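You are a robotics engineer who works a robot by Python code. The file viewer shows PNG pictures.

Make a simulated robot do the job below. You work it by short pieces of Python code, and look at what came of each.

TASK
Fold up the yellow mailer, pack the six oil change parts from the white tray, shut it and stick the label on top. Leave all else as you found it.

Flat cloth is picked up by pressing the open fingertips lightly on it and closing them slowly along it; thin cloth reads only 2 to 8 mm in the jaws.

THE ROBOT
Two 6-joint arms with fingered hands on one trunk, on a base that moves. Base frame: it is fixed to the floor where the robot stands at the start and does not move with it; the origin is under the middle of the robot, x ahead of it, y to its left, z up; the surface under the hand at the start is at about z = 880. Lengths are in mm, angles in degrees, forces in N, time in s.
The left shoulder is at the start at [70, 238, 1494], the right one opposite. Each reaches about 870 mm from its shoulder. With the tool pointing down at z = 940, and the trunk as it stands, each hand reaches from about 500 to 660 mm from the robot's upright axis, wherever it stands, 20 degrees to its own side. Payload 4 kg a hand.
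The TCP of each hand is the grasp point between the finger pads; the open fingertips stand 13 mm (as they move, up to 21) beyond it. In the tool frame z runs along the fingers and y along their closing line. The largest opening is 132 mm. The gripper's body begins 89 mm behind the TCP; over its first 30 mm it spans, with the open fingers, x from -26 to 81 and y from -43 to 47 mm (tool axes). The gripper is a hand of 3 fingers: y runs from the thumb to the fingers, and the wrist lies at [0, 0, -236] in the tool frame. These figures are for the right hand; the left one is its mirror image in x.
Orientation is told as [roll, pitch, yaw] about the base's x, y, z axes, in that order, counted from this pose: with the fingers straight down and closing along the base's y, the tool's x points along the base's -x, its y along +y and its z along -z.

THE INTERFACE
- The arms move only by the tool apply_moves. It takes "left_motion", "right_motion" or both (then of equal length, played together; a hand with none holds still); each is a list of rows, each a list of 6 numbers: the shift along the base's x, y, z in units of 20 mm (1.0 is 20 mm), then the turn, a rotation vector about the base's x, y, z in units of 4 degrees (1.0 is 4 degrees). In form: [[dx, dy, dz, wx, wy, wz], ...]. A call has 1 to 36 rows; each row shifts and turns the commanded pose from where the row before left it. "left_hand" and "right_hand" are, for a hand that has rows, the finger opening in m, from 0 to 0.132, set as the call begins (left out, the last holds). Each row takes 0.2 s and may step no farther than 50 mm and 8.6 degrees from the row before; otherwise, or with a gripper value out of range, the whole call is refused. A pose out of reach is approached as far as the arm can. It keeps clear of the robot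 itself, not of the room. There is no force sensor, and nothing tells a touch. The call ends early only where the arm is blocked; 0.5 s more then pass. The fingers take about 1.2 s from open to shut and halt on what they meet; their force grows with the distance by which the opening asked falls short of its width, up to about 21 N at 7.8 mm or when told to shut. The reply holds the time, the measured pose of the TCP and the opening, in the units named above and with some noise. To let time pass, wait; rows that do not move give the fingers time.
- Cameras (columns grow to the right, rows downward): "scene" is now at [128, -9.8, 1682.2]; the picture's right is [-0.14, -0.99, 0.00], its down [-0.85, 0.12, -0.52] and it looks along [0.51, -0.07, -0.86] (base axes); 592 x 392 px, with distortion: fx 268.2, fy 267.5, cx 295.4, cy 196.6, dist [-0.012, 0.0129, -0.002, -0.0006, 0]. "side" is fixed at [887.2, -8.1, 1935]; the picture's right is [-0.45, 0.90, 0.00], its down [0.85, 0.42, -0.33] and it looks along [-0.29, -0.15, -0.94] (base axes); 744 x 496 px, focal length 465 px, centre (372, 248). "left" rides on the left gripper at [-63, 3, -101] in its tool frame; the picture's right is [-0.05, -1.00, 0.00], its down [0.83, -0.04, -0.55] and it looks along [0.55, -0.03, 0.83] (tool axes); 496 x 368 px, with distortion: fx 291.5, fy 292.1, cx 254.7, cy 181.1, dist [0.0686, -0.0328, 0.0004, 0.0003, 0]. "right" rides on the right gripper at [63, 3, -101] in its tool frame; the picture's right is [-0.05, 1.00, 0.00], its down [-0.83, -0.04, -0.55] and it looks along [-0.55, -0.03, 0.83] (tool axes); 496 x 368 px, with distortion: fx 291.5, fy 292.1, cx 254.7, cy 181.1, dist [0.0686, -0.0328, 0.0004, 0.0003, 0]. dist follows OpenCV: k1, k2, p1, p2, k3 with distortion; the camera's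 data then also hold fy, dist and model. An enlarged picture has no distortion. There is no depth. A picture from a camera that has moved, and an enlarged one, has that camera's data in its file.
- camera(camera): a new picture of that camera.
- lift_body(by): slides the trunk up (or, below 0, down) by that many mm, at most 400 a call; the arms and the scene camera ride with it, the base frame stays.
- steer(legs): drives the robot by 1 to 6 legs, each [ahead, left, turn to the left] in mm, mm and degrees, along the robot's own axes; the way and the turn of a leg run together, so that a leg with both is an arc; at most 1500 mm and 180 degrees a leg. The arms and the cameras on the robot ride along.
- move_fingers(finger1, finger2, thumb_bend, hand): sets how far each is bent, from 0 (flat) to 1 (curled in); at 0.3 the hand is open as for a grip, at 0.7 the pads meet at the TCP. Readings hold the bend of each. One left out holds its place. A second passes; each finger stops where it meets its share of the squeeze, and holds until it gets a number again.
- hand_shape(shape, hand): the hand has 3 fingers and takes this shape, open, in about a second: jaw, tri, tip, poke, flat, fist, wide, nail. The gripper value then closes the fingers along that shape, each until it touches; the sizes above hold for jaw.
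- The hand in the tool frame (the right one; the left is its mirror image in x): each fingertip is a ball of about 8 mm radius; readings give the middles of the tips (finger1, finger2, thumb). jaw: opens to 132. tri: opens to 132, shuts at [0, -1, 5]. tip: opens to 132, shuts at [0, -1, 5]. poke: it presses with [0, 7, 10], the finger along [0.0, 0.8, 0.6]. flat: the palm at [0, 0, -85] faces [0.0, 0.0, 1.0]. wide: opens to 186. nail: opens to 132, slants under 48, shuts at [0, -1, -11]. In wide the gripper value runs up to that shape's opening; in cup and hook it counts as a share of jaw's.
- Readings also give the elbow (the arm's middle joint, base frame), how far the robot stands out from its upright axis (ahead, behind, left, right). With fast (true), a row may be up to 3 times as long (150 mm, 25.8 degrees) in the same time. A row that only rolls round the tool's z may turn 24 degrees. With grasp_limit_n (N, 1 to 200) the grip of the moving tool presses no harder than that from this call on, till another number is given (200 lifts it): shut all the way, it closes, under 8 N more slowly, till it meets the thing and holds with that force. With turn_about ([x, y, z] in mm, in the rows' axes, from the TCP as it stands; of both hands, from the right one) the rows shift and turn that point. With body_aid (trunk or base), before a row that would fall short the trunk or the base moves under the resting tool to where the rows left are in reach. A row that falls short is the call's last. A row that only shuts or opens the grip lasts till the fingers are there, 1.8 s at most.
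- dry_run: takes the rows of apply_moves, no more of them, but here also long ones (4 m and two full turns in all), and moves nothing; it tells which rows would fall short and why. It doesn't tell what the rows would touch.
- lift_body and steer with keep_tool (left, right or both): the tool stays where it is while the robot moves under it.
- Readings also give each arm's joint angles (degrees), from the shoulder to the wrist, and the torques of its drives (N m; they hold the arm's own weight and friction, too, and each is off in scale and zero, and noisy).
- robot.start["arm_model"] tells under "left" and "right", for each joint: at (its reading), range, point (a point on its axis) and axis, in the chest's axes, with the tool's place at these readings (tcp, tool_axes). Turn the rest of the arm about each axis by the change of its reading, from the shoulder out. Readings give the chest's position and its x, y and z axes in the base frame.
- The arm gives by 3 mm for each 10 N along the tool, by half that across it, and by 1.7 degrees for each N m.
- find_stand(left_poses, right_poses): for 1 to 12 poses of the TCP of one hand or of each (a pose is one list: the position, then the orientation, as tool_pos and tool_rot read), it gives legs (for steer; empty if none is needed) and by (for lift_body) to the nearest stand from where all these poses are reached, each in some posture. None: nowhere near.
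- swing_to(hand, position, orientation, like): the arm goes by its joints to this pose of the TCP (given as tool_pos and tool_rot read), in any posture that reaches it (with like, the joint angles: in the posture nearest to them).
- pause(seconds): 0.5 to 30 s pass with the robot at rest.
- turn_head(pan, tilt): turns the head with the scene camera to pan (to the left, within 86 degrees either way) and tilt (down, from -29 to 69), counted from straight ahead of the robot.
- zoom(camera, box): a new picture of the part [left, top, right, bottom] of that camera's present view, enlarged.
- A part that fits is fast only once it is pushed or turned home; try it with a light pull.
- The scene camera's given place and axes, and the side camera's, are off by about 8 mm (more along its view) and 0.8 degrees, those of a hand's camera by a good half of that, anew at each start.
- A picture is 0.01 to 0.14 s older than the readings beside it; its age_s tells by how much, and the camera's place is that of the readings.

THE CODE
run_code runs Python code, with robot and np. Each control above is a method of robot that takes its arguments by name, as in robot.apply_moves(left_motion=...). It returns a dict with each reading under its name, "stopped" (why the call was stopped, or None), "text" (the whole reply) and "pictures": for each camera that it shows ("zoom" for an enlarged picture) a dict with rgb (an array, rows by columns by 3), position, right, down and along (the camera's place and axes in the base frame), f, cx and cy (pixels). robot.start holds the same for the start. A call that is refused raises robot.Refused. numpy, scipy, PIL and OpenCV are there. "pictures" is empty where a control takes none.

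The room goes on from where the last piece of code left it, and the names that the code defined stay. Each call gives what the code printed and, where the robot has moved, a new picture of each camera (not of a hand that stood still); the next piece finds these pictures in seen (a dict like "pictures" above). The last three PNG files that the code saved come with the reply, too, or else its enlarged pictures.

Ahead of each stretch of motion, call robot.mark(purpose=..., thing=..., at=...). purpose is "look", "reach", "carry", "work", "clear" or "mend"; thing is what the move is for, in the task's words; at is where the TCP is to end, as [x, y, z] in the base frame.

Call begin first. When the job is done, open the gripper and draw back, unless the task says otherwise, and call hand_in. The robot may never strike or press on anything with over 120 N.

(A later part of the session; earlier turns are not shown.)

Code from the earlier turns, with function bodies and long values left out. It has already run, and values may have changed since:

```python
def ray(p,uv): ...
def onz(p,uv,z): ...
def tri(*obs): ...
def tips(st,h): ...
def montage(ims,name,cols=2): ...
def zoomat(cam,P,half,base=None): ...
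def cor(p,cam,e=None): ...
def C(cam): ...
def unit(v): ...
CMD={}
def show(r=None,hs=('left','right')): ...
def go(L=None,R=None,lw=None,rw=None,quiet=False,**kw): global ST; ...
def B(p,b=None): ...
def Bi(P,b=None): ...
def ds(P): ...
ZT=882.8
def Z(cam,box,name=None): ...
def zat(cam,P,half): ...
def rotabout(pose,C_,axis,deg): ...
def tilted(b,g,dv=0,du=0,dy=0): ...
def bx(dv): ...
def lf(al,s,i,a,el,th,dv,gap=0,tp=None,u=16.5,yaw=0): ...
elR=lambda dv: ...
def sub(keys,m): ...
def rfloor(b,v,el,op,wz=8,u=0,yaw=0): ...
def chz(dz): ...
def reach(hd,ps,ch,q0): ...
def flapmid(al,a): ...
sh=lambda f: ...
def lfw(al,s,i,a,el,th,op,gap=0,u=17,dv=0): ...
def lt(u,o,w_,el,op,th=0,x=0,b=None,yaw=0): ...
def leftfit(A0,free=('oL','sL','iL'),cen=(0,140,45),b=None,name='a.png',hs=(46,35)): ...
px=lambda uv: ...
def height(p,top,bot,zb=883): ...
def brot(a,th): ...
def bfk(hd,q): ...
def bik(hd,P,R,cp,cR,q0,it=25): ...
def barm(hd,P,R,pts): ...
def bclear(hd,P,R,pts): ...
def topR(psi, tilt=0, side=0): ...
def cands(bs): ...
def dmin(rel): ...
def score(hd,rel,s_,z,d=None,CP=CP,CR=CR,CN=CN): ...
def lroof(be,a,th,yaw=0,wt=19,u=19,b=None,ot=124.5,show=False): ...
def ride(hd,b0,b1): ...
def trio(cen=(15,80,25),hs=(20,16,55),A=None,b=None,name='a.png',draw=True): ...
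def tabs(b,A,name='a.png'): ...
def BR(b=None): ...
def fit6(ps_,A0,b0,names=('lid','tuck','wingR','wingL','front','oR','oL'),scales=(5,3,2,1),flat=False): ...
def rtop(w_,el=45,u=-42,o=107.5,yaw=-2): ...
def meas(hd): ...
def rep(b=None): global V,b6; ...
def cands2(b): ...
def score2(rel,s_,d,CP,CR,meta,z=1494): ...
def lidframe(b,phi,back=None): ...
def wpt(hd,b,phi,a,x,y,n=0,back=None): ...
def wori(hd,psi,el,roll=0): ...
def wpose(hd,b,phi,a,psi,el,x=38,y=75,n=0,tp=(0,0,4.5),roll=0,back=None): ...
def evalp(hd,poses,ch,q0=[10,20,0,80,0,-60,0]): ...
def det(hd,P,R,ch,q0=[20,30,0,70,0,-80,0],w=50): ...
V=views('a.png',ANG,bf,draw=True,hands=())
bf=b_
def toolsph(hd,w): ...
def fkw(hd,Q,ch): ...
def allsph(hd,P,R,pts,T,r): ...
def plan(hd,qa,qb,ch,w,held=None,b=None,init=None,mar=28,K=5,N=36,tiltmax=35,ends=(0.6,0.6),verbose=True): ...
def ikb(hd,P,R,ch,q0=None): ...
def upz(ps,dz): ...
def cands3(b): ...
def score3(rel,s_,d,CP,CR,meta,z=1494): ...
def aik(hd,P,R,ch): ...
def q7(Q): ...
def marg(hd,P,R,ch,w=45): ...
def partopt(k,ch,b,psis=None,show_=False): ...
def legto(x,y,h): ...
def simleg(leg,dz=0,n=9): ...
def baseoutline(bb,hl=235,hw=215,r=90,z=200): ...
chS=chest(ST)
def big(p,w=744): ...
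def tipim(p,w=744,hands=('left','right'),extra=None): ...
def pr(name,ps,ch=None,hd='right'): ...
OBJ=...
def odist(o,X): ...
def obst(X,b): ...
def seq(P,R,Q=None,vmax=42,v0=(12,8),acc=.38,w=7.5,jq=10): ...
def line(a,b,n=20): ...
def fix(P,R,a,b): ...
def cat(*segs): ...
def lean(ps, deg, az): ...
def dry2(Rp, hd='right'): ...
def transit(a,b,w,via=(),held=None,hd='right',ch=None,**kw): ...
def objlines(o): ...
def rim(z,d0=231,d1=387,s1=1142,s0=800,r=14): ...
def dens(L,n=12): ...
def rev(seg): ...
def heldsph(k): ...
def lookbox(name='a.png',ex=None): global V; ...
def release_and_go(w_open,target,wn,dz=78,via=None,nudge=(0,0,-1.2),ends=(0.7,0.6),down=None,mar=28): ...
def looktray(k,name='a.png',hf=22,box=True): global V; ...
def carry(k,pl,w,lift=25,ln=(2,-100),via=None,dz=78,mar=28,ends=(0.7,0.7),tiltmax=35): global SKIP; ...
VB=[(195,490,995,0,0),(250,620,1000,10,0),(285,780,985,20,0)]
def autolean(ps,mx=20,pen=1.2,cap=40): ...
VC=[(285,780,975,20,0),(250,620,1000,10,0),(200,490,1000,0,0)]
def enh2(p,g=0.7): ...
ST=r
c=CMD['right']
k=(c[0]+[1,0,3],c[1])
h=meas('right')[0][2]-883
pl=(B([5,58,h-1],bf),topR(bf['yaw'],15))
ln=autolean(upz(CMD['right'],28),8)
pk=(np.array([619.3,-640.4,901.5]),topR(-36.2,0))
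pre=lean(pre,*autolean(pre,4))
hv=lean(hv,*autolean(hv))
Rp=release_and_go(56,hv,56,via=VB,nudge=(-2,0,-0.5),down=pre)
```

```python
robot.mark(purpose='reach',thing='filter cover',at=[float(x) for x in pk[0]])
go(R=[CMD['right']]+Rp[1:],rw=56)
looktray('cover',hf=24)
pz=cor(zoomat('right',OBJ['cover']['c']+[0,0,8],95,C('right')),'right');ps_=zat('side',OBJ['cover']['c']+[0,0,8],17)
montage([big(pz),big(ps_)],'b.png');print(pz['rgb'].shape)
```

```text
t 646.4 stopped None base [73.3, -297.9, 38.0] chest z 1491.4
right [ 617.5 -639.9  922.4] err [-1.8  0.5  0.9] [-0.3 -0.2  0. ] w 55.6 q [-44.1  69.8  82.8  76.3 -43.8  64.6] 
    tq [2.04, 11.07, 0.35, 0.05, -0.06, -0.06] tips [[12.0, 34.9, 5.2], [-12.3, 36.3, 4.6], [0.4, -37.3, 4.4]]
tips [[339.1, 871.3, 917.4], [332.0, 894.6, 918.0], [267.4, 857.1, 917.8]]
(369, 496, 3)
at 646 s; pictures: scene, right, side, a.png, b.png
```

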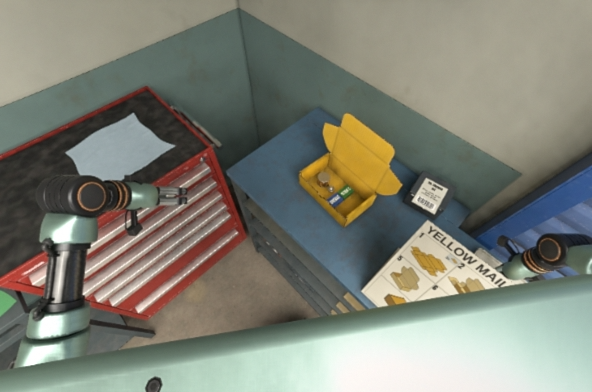

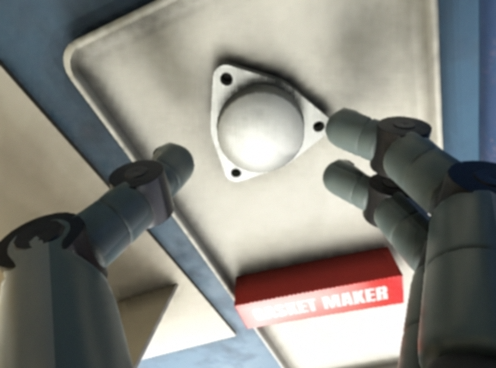

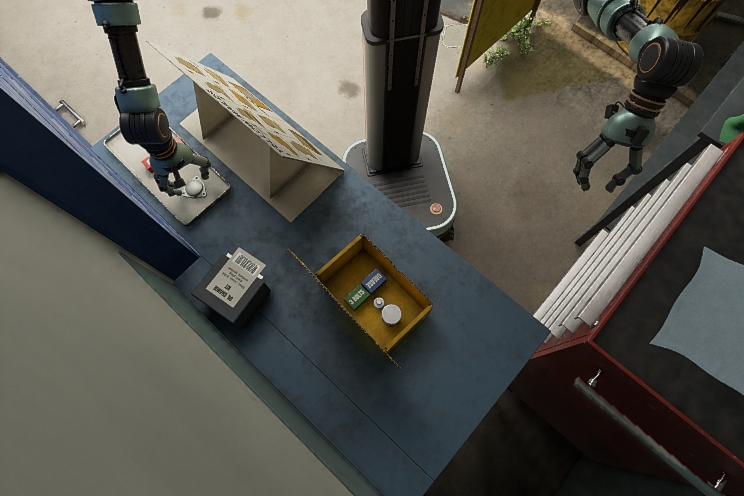

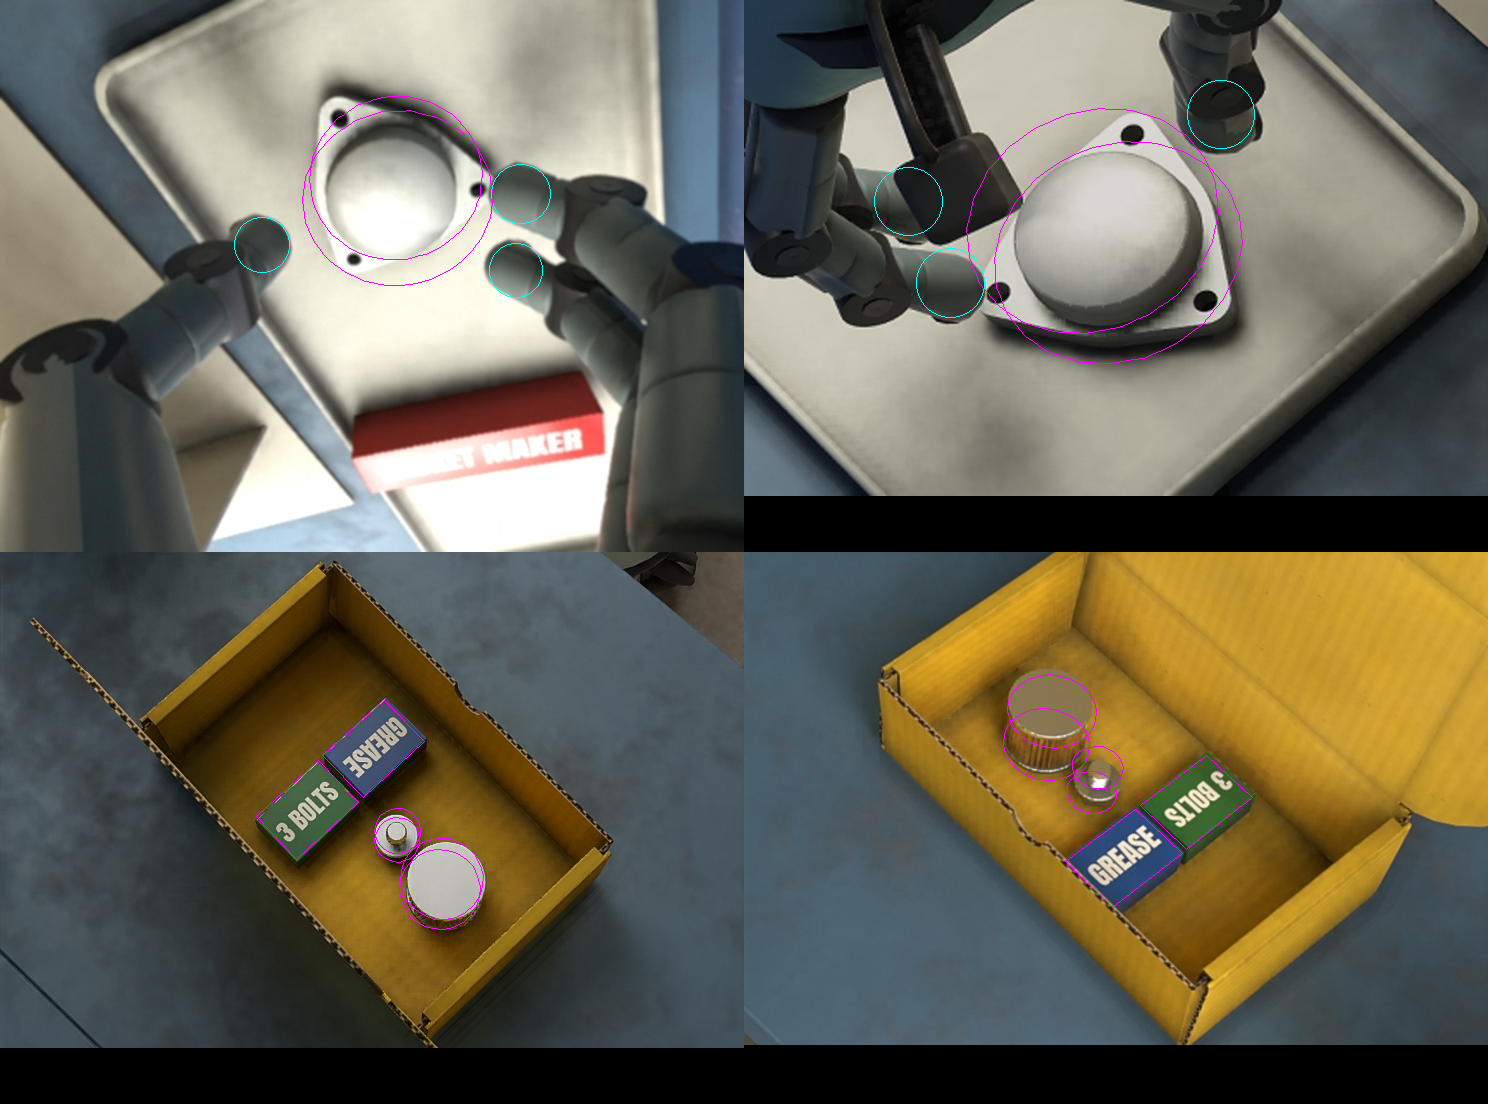

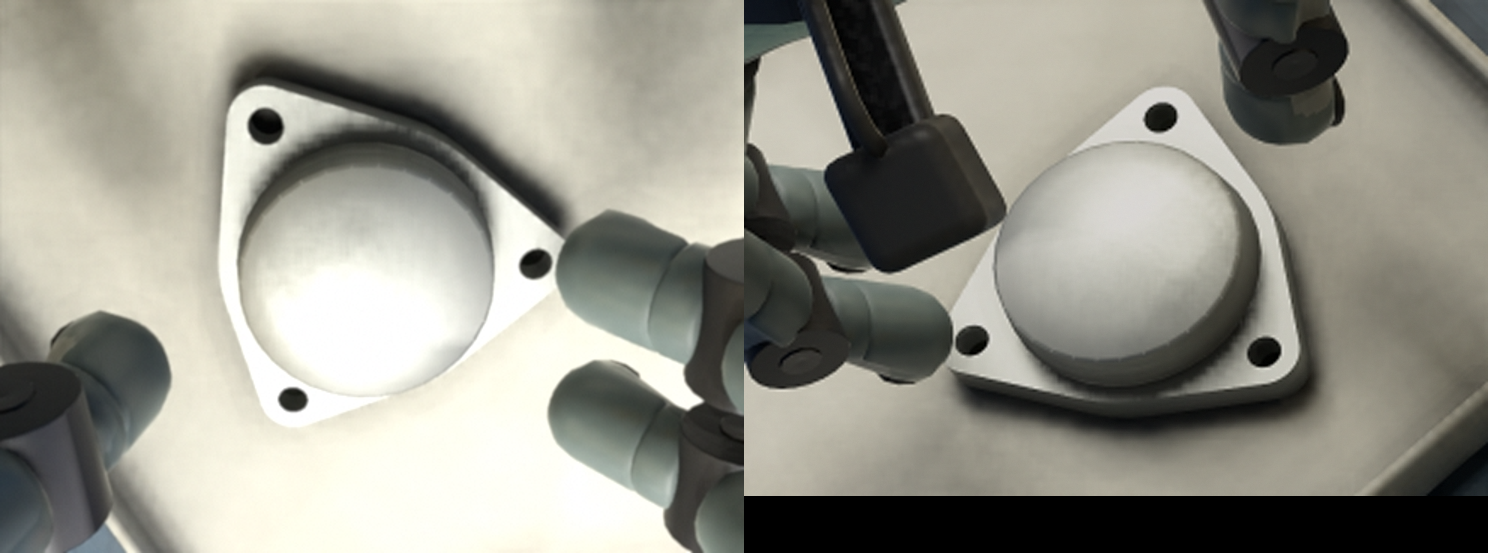

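```python
hh=[(266,125),(535,264),(293,399)];hs=[(520,352),(228,340),(416,117)]
Hs=[]
for a,b in zip(hh,hs):
    X,e=tri((pz,np.array(a)/1.5-.33),(ps_,b));print(X,e,onz(pz,np.array(a)/1.5-.33,888),onz(ps_,b,888));Hs.append((onz(pz,np.array(a)/1.5-.33,888)+onz(ps_,b,888))/2)
Hs=np.array(Hs);cc=Hs.mean(0);print(cc,np.linalg.norm(Hs-cc,axis=1),np.degrees(np.arctan2(*(Hs-cc)[:,1::-1].T)))
a=np.linspace(0,2*np.pi,60)
def circ(c,r,z): return np.c_[c[0]+r*np.cos(a),c[1]+r*np.sin(a),0*a+z]
ims=[]
for p,cs in((pz,np.mean([onz(pz,np.array(x)/1.5-.33,888) for x in hh],0)),(ps_,np.mean([onz(ps_,x,888) for x in hs],0))):
    ims.append(tipim(p,744,('right',),[circ(cs,21.75,888),circ(cs,21.75,896)]))
montage(ims,'b.png')
```

```text
[ 623.  -609.8  890.4] [0.7, 0.7] [ 621.7 -610.1  888. ] [ 623.  -611.1  888. ]
[ 641.8 -659.4  883.9] [0.4, 0.4] [ 641.9 -657.   888. ] [ 643.  -657.2  888. ]
[ 594.6 -648.   894.7] [0.4, 0.4] [ 591.3 -651.3  888. ] [ 593.  -651.7  888. ]
[ 619.  -639.7  888. ] [29.3 29.2 29.3] [  83.4  -36.5 -156.3]
at 646 s; pictures: b.png
```

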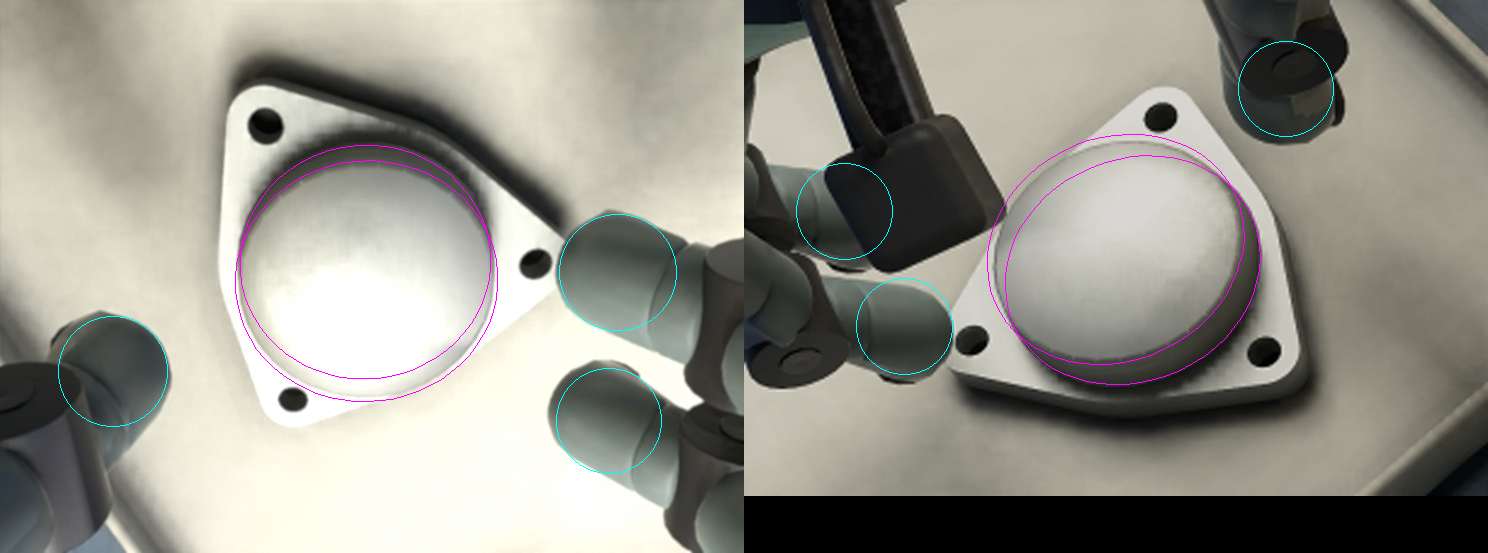

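```python
Rg=topR(-36.5,0);k=(np.r_[np.array([618.6,-639.6])-1.3*Rg[:2,1]+[0.8,-0.3],898.6],Rg)
go(R=seq(*line(CMD['right'],k),v0=(7,4)),quiet=True);print(ds(tips(ST,'right')).round(1).tolist(),meas('right')[0]-k[0])
go(R=[CMD['right']],rw=0,grasp_limit_n=14)
looktray('cover',box=False,hf=20)
```

```text
[[340.2, 871.1, 893.9], [331.7, 894.2, 894.7], [267.3, 856.3, 894.9]] [-0.9 -0.2  0.7]
t 648.9 stopped None base [73.3, -297.9, 38.0] chest z 1493.8
right [ 617.1 -639.5  899.8] err [-1.3 -0.4  1.2] [-0.2  0.  -0.1] w 43.5 q [-36.5  61.7  77.9  70.5 -48.6  60.5] 
    tq [0.1, 11.87, 1.58, 0.14, 0.2, 0.06] tips [[11.9, 32.7, 4.9], [-11.9, 29.9, 4.5], [-1.1, -29.3, 4.0]]
tips [[336.5, 870.6, 894.9], [325.5, 891.8, 895.4], [273.9, 860.8, 895.8]]
at 649 s; pictures: scene, right, side, a.png
```

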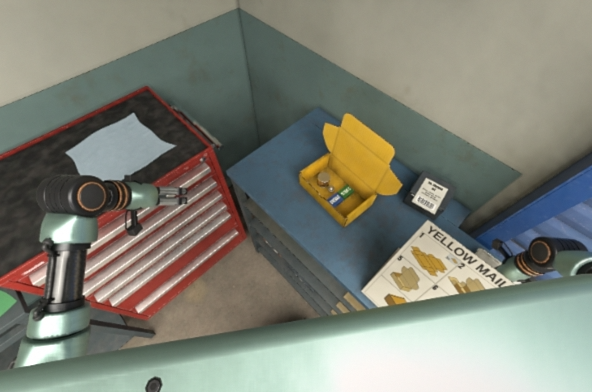

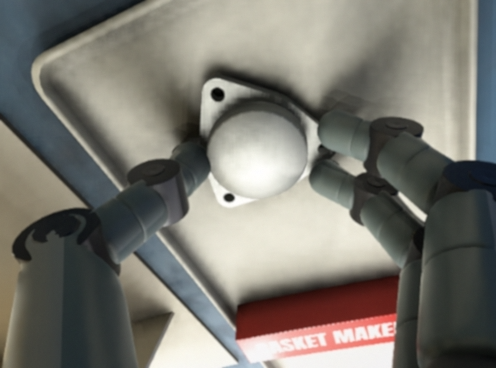

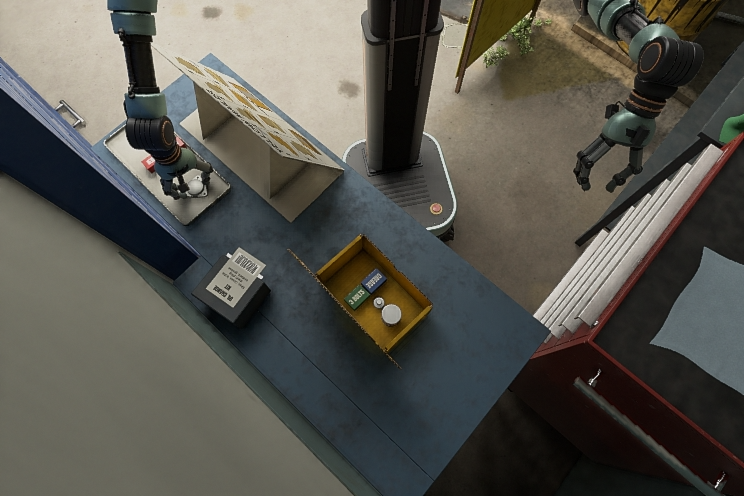

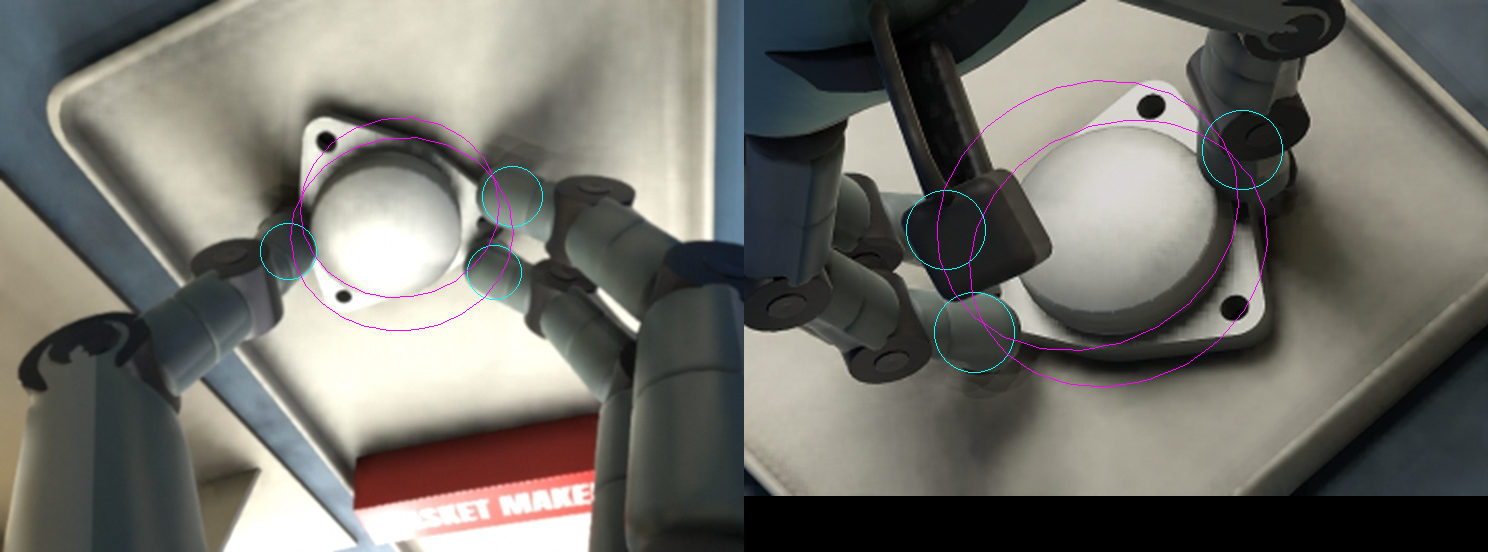

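```python
c=CMD['right'];Th=c[0]+c[1]@[0,-29.5,4]
k=rotabout(c,Th,c[1][:,0],-2.0);print((k[0]+k[1]@[0,30,4.5])-(c[0]+c[1]@[0,30,4.5]))
if (k[0]+k[1]@[0,30,4.5])[2]<(c[0]+c[1]@[0,30,4.5])[2]: k=rotabout(c,Th,c[1][:,0],2.0)
go(R=[k,k,k],rw=0,grasp_limit_n=16)
looktray('cover',box=False,hf=20)
```

```text
[-0.   0.   2.1]
t 649.6 stopped None base [73.3, -297.9, 38.0] chest z 1493.7
right [ 617.1 -639.2  899. ] err [-1.1 -0.2 -0.6] [ 0.   0.4 -0.2] w 42.6 q [-37.8  62.   79.7  67.7 -47.3  63.9] 
    tq [0.51, 11.69, 1.77, 0.17, 0.34, 0.02] tips [[11.4, 30.6, 4.9], [-11.9, 29.5, 4.6], [-0.7, -27.9, 3.5]]
tips [[334.4, 870.1, 895.0], [325.1, 891.5, 895.3], [275.4, 860.6, 894.7]]
at 650 s; pictures: scene, side, a.png
```

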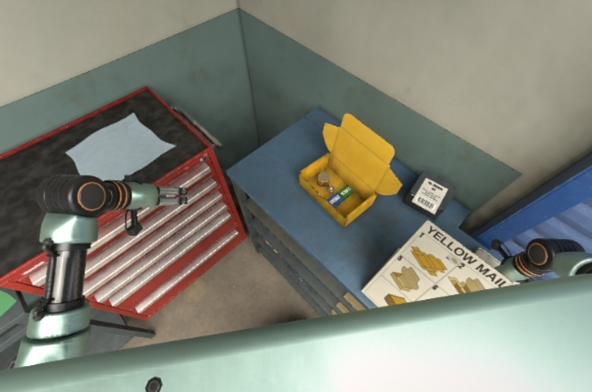

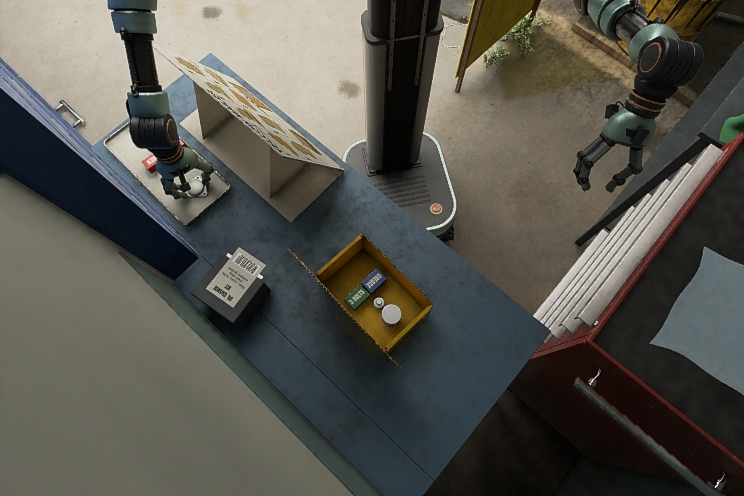

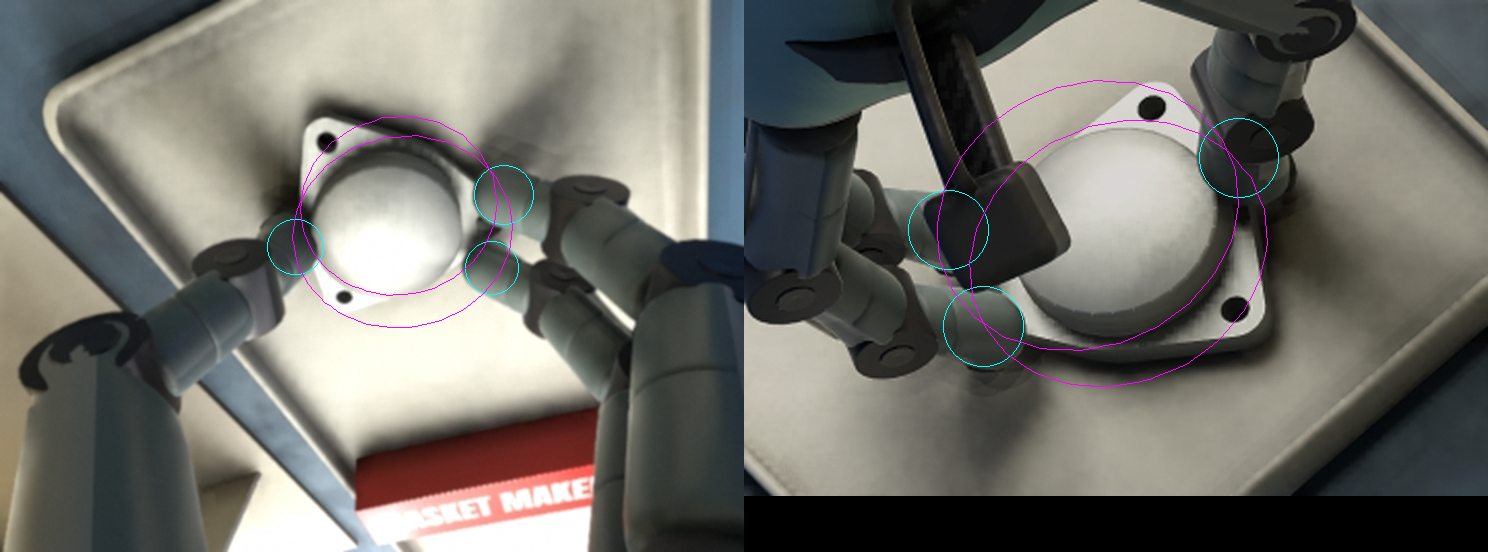

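```python
pl=(B([3,-70,17],bf),topR(bf['yaw']+15,0))
robot.mark(purpose='carry',thing='filter cover',at=[float(x) for x in pl[0]])
c=CMD['right']
go(R=[upz(c,z) for z in(1.2,2.4,4,8,15,22)])
looktray('cover',box=False,hf=24)
```

```text
t 651.3 stopped None base [73.3, -297.9, 38.0] chest z 1492.9
right [ 617.4 -639.1  921.9] err [-0.8 -0.1  0.3] [-0.1  0.3 -0.2] w 40.5 q [-45.7  70.4  84.4  73.5 -42.1  68.8] 
    tq [1.35, 10.84, 0.67, 0.11, 0.07, 0.02] tips [[11.4, 30.6, 4.9], [-11.6, 28.4, 6.4], [0.3, -27.3, 4.6]]
tips [[334.7, 869.9, 917.9], [324.5, 890.7, 916.5], [276.6, 859.8, 916.4]]
at 651 s; pictures: scene, right, side, a.png
```

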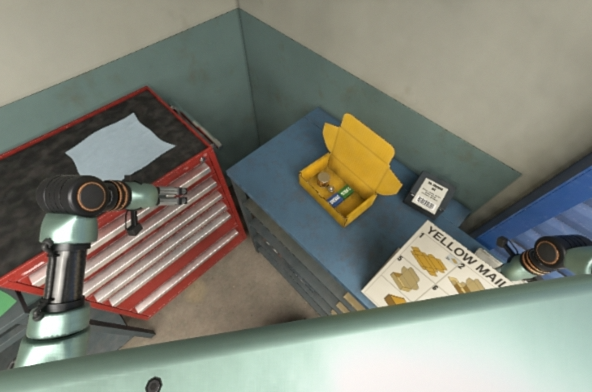

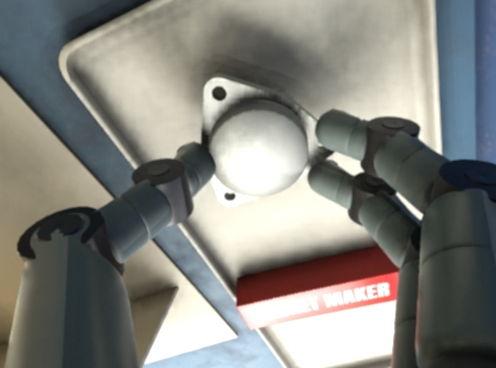

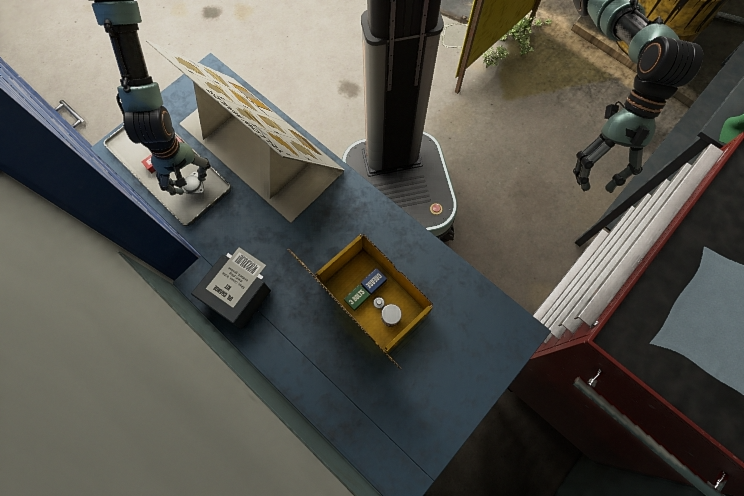

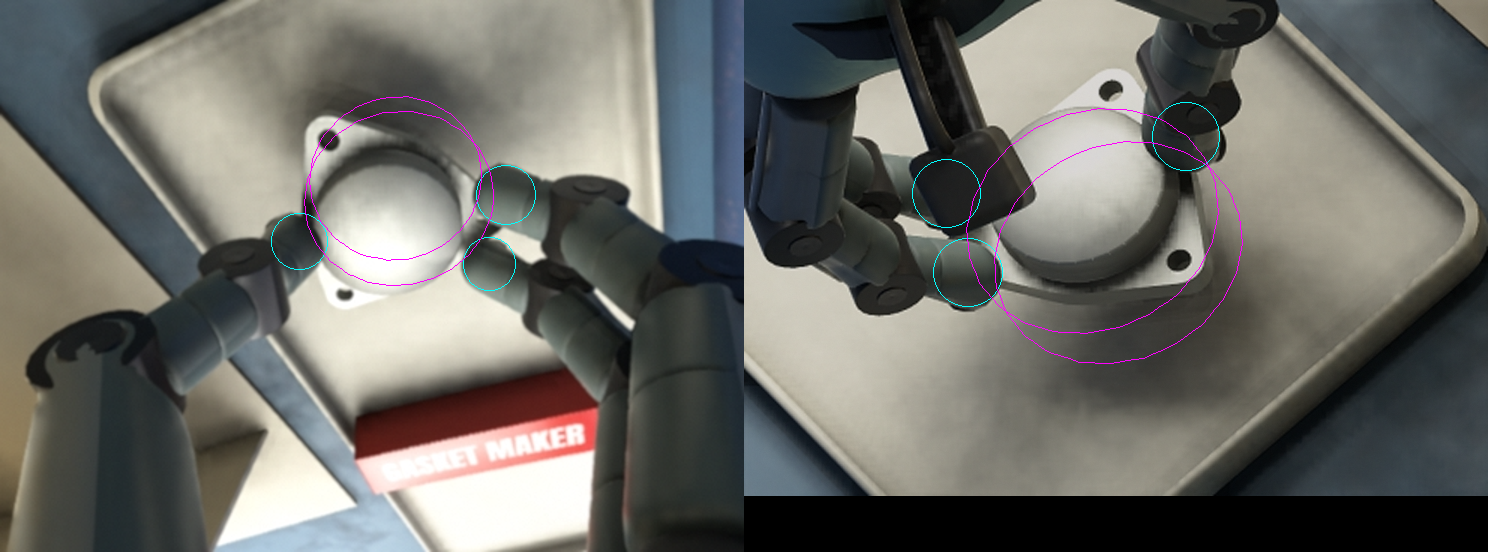

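```python
P_,R_=meas('right');ph=V['right']
def inhand(ph,uvs,zt):
    P_,R_=meas('right');o=[]
    for uv in uvs:
        a,d=ray(ph,np.array(uv)/1.5-.33);a=(a-P_)@R_;d=d@R_;o.append(a+d*(zt-a[2])/d[2])
    return np.array(o)
for zt in(10,11.5,13):
    h=inhand(ph,[(328,139),(345,294)],zt);print(zt,h,np.linalg.norm(h[0]-h[1]))
h=inhand(ph,[(328,139),(345,294)],11.5);m=h.mean(0);t=unit(h[0]-h[1]);n=np.array([-t[1],t[0],0]);cen=m+n*14.65;print(cen,np.degrees(np.arctan2(n[0],n[1])))
Rpl=topR(bf['yaw']+15,0)@(topR(-36.5,0).T@CMD['right'][1])
pl=(B([3.5,-69.5,5],bf)-Rpl@cen,Rpl);print(Bi(pl[0]))
pre=upz(pl,24)
Rp=carry('cover',pre,42,lift=4,ln=(1,60),via=VC,dz=62)
```

```text
10 [[ 27.4 -16.2  10. ]
 [-23.2 -16.9  10. ]] 50.587687765781546
11.5 [[ 26.9 -16.4  11.5]
 [-24.3 -17.1  11.5]] 51.246622755795755
13 [[ 26.5 -16.6  13. ]
 [-25.4 -17.3  13. ]] 51.90555774580994
[ 1.1 -2.1 11.5] -0.8028518528125659
[  5.4 -70.1  16.6]
place [ 650. -184.  923.] q [20.0, 3.0, 67.0, 1.0, -86.0, 43.0] {'q1': 432.0, 'q2': 64.0, 'reach': 151.0, 'q5': 814.0, 'q6': 146.0, 'q7': 647.0, 'clear': 54.0}
a [ 618. -639.  926.] q [-44.0, 70.0, 84.0, 72.0, -44.0, 69.0] {'q1': 110.0, 'q2': 384.0, 'reach': 254.0, 'q5': 459.0, 'q6': 97.0, 'q7': 514.0, 'clear': 59.0}
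cost 113 len 506 zmax 1015 tilt 9 qmin [-44.0, 3.0, 79.0, 1.0, -108.0, 43.0] qmax [20.0, 71.0, 100.0, 72.0, -44.0, 69.0]
    sign:palm:27@0.61 disp:f1tip:28@0.40 tray:part:-8@0.00 table:part:7@0.00 stand:th:27@0.47 body:part:-8@1.00 lid:f2:15@1.00
[[ 303  869  922  -44   69   84   73  -44   68]
 [ 303  869  925  -44   70   84   72  -44   69]
 [ 302  863  938  -41   71   85   71  -51   68]
 [ 298  834  956  -36   70   88   70  -60   66]
 [ 291  792  970  -28   66   91   66  -70   64]
 [ 281  744  982  -19   59   93   61  -79   62]
 [ 263  694  991  -11   51   95   54  -89   60]
 [ 239  645  998   -4   41   97   47  -97   58]
 [ 212  595 1005    1   31   99   38 -104   55]
 [ 189  545 1011    4   21  100   28 -107   52]
 [ 181  496 1015    9   13   98   18 -107   49]
 [ 191  451 1010   14    6   91    8 -103   46]
 [ 209  423  985   20    3   79    2  -97   43]
 [ 209  423  940   20    3   71    1  -89   43]]
20
every row is in reach
right fingertips at the last pose, as now bent (base frame): [[682.0, -174.0, 920.0], [677.0, -198.0, 919.0], [623.0, -181.0, 919.0]]
{'front': (16, 'th'), 'back': (12, 'f2'), 'lid': (9, 'f2'), 'wingR': (23, 'f1'), 'sR': (2, 'part'), 'iR': (2, 'part')}
at 651 s; pictures: scene, side
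```

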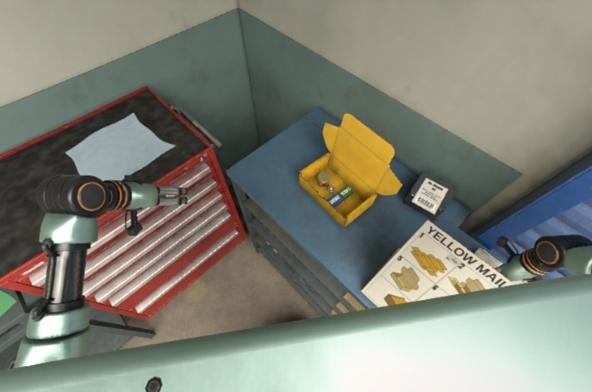

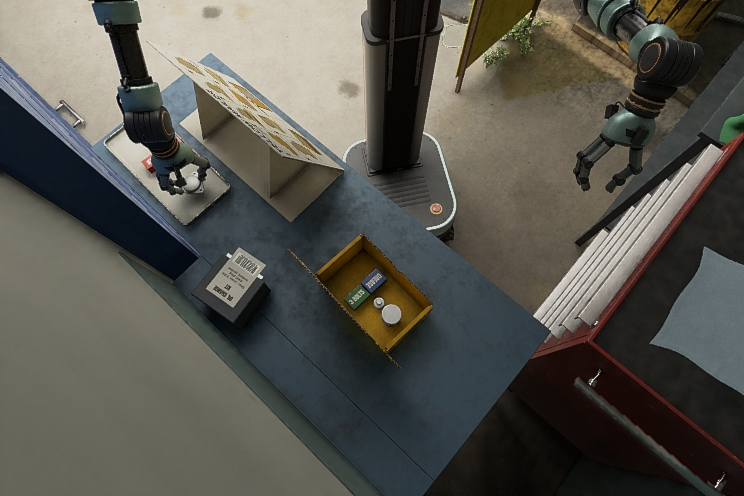

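```python
SKIP={'cover'};c=CMD['right'];a_=upz(c,4);hb=(pre[0]+BR()@[0,20,66],pre[1]);m_=(pre[0]+BR()@[0,14,30],pre[1])
P,R=transit(a_,hb,42,via=VC,held=heldsph('cover'),ends=(0.5,0.8),mar=28,K=6)
seg=cat(line(c,a_),(P,R),line(hb,m_),line(m_,pre));Q=aik('right',*seg,chS)[0]
Rp=seq(*seg,Q,v0=(9,5),vmax=42,w=7.5);print([Bi(p[0]).round().tolist() for p in Rp[-9:]])
go(R=Rp)
lookbox()
print(Bi(meas('right')[0]))
ph=C('right');pz=cor(Z('right',[150,20,400,205]),'right');tipim(pz,1000,('right',)).save('b.png')
```

```text
cost 119 len 525 zmax 1022 tilt 10 qmin [-45.0, 2.0, 75.0, -0.0, -110.0, 43.0] qmax [23.0, 71.0, 99.0, 74.0, -42.0, 69.0]
    sign:palm:28@0.54 disp:f1:28@0.32 tray:part:-7@0.00 table:part:8@0.00 stand:th:27@0.38 body:part:-4@1.00 lid:f2:15@1.00
[[-16.0, -148.0, 137.0], [-17.0, -107.0, 139.0], [-7.0, -68.0, 131.0], [5.0, -51.0, 109.0], [5.0, -54.0, 83.0], [5.0, -59.0, 65.0], [5.0, -64.0, 54.0], [5.0, -68.0, 46.0], [5.0, -70.0, 41.0]]
t 655.9 stopped None base [73.3, -297.9, 38.0] chest z 1493.0
right [ 649.5 -181.8  923.8] err [-0.8  1.9  0.4] [-0.2  0.  -0.1] w 40.6 q [ 19.4   2.5  68.7   0.9 -86.7  42.9] 
    tq [14.83, 0.4, 7.11, 0.03, -0.01, 0.01] tips [[11.4, 30.6, 4.9], [-11.9, 29.1, 5.2], [-0.3, -25.2, 2.8]]
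[  4.  -68.7  41. ]
at 656 s; pictures: scene, right, side, a.png, b.png
```

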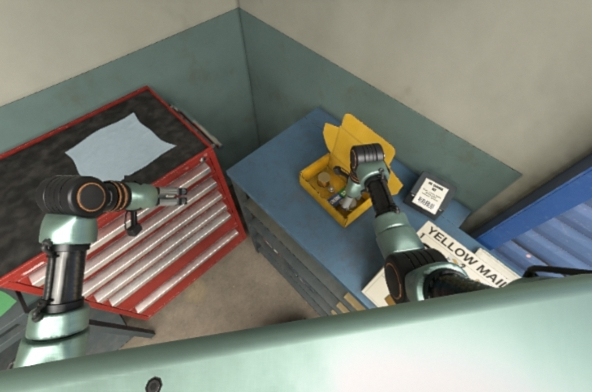

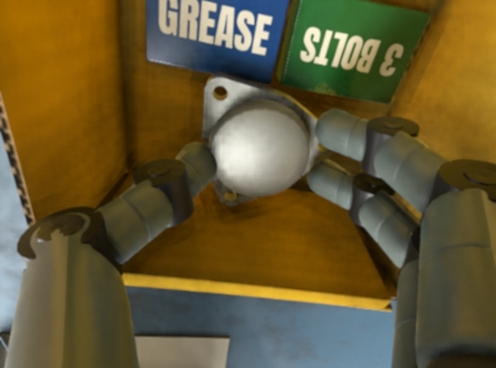

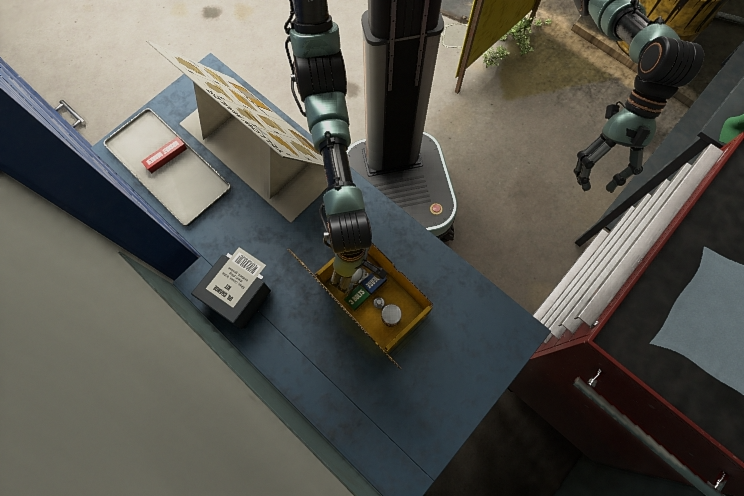

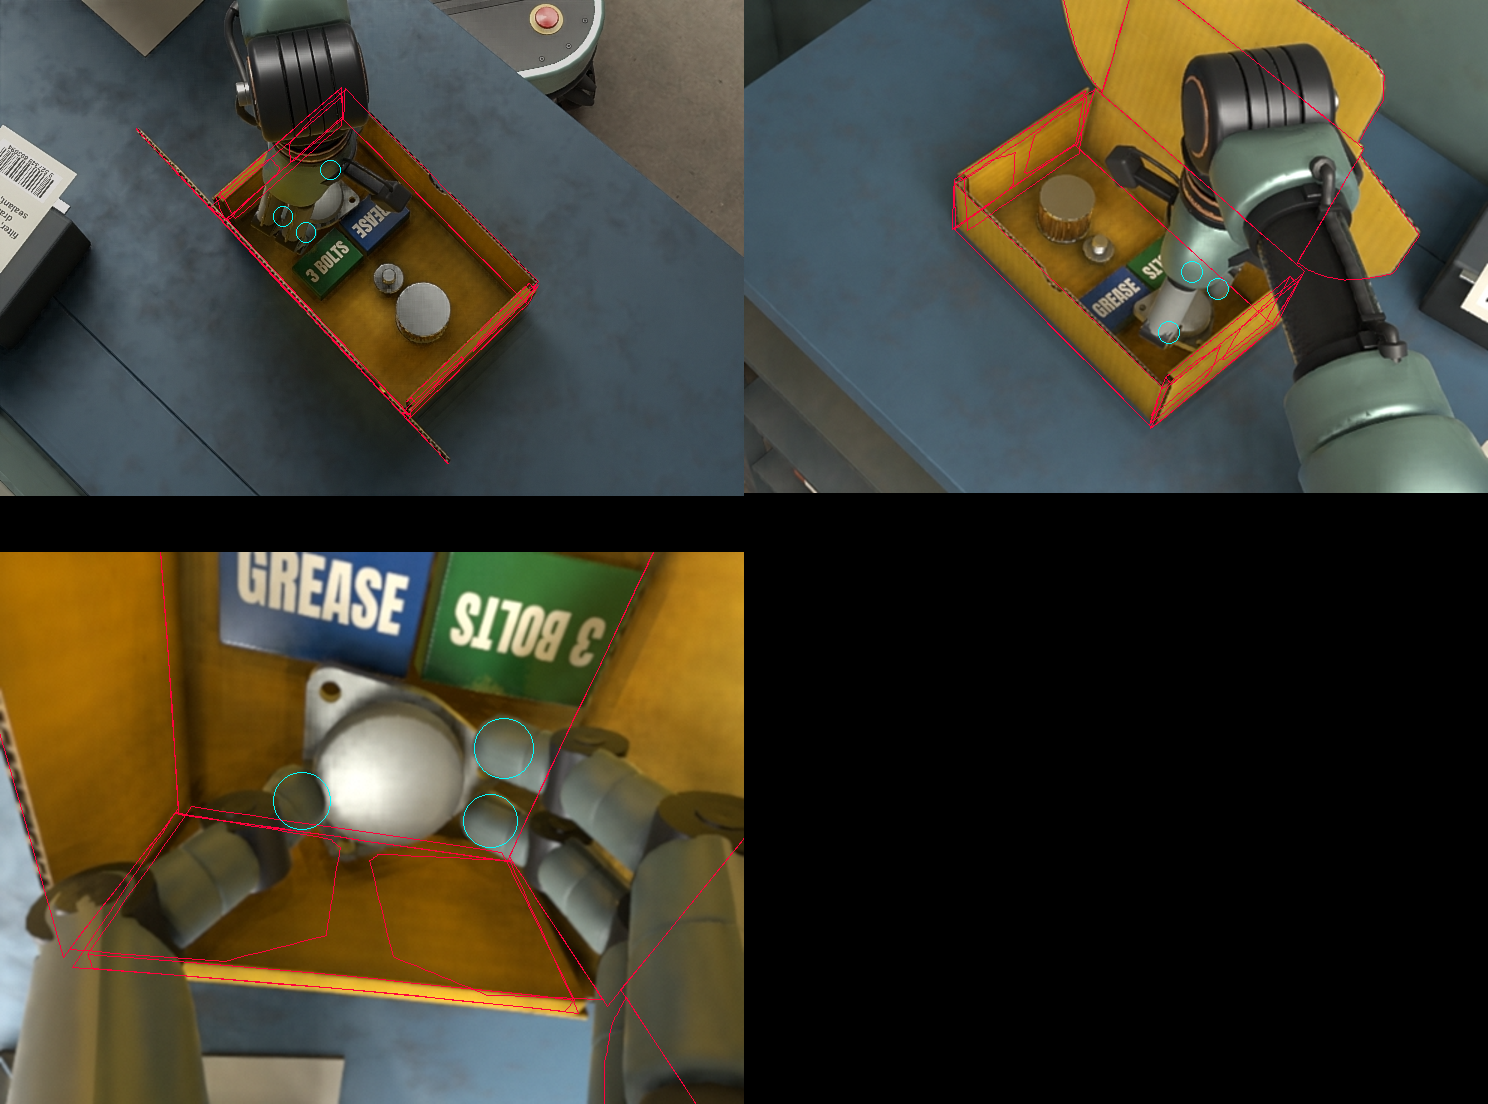

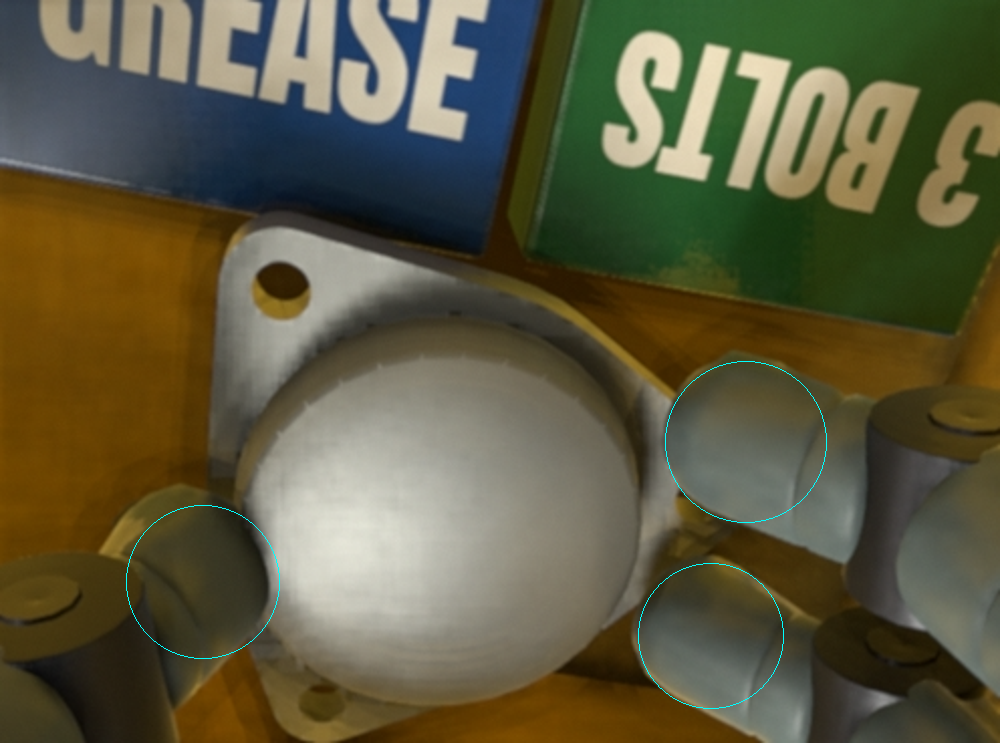

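```python
sc_=pz['rgb'].shape[1]/1000
def bp(uv,w): return Bi(onz(pz,np.array(uv)*sc_-.3,ZT+w)).round(1)
print('blue edge',bp((5,165),18.3),bp((245,212),18.3),bp((485,252),18.3),'green',bp((527,254),18),bp((955,334),18))
print('lobe top edge',bp((278,225),29.5),'hole',bp((281,290),29.5),'other hole',bp((322,702),29.5),'edge',bp((318,742),29.5),'midside',bp((530,300),29.5))
print([Bi(t).round(1) for t in tips(ST,'right')])
```

```text
blue edge [-45.3 -42.4  18.3] [-21.4 -42.3  18.3] [  3.8 -41.5  18.3] green [  8.3 -41.   18. ] [ 57.6 -40.3  18. ]
lobe top edge [-17.6 -40.   29.5] hole [-16.5 -46.   29.5] other hole [ -4.8 -94.7  29.5] edge [  -4.3 -100.9   29.5] midside [  7.6 -42.3  29.5]
[array([ 30.8, -49.7,  37.1]), array([ 35.3, -72.6,  36.9]), array([-20.2, -75.4,  37.3])]
at 656 s; pictures: none, as the robot has not moved
```

```python
c=CMD['right'];k1=(c[0]+BR()@[0,-3.7,-3],c[1]);k2=(c[0]+BR()@[0,-3.7,-24.3],c[1])
robot.mark(purpose='carry',thing='filter cover',at=[float(x) for x in k2[0]])
go(R=[k1]+sub([k1,k2],[4]))
lookbox()
print(Bi(meas('right')[0]))
pz=cor(Z('right',[150,20,400,205]),'right');tipim(pz,1000,('right',)).save('b.png')
```

```text
t 657.3 stopped None base [73.3, -297.9, 38.0] chest z 1493.2
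right [ 647.6 -184.7  901.2] err [-1.4  2.4  2.1] [-0.2 -0.3 -0.2] w 40.9 q [ 19.3   2.6  64.6   0.8 -82.3  42.9] 
    tq [13.64, 1.19, 4.96, 0.2, 0.12, -0.12] tips [[11.4, 30.6, 4.9], [-11.9, 29.1, 5.2], [-0.3, -25.2, 2.8]]
[  3.2 -72.   18.4]
at 657 s; pictures: scene, right, side, a.png, b.png
```

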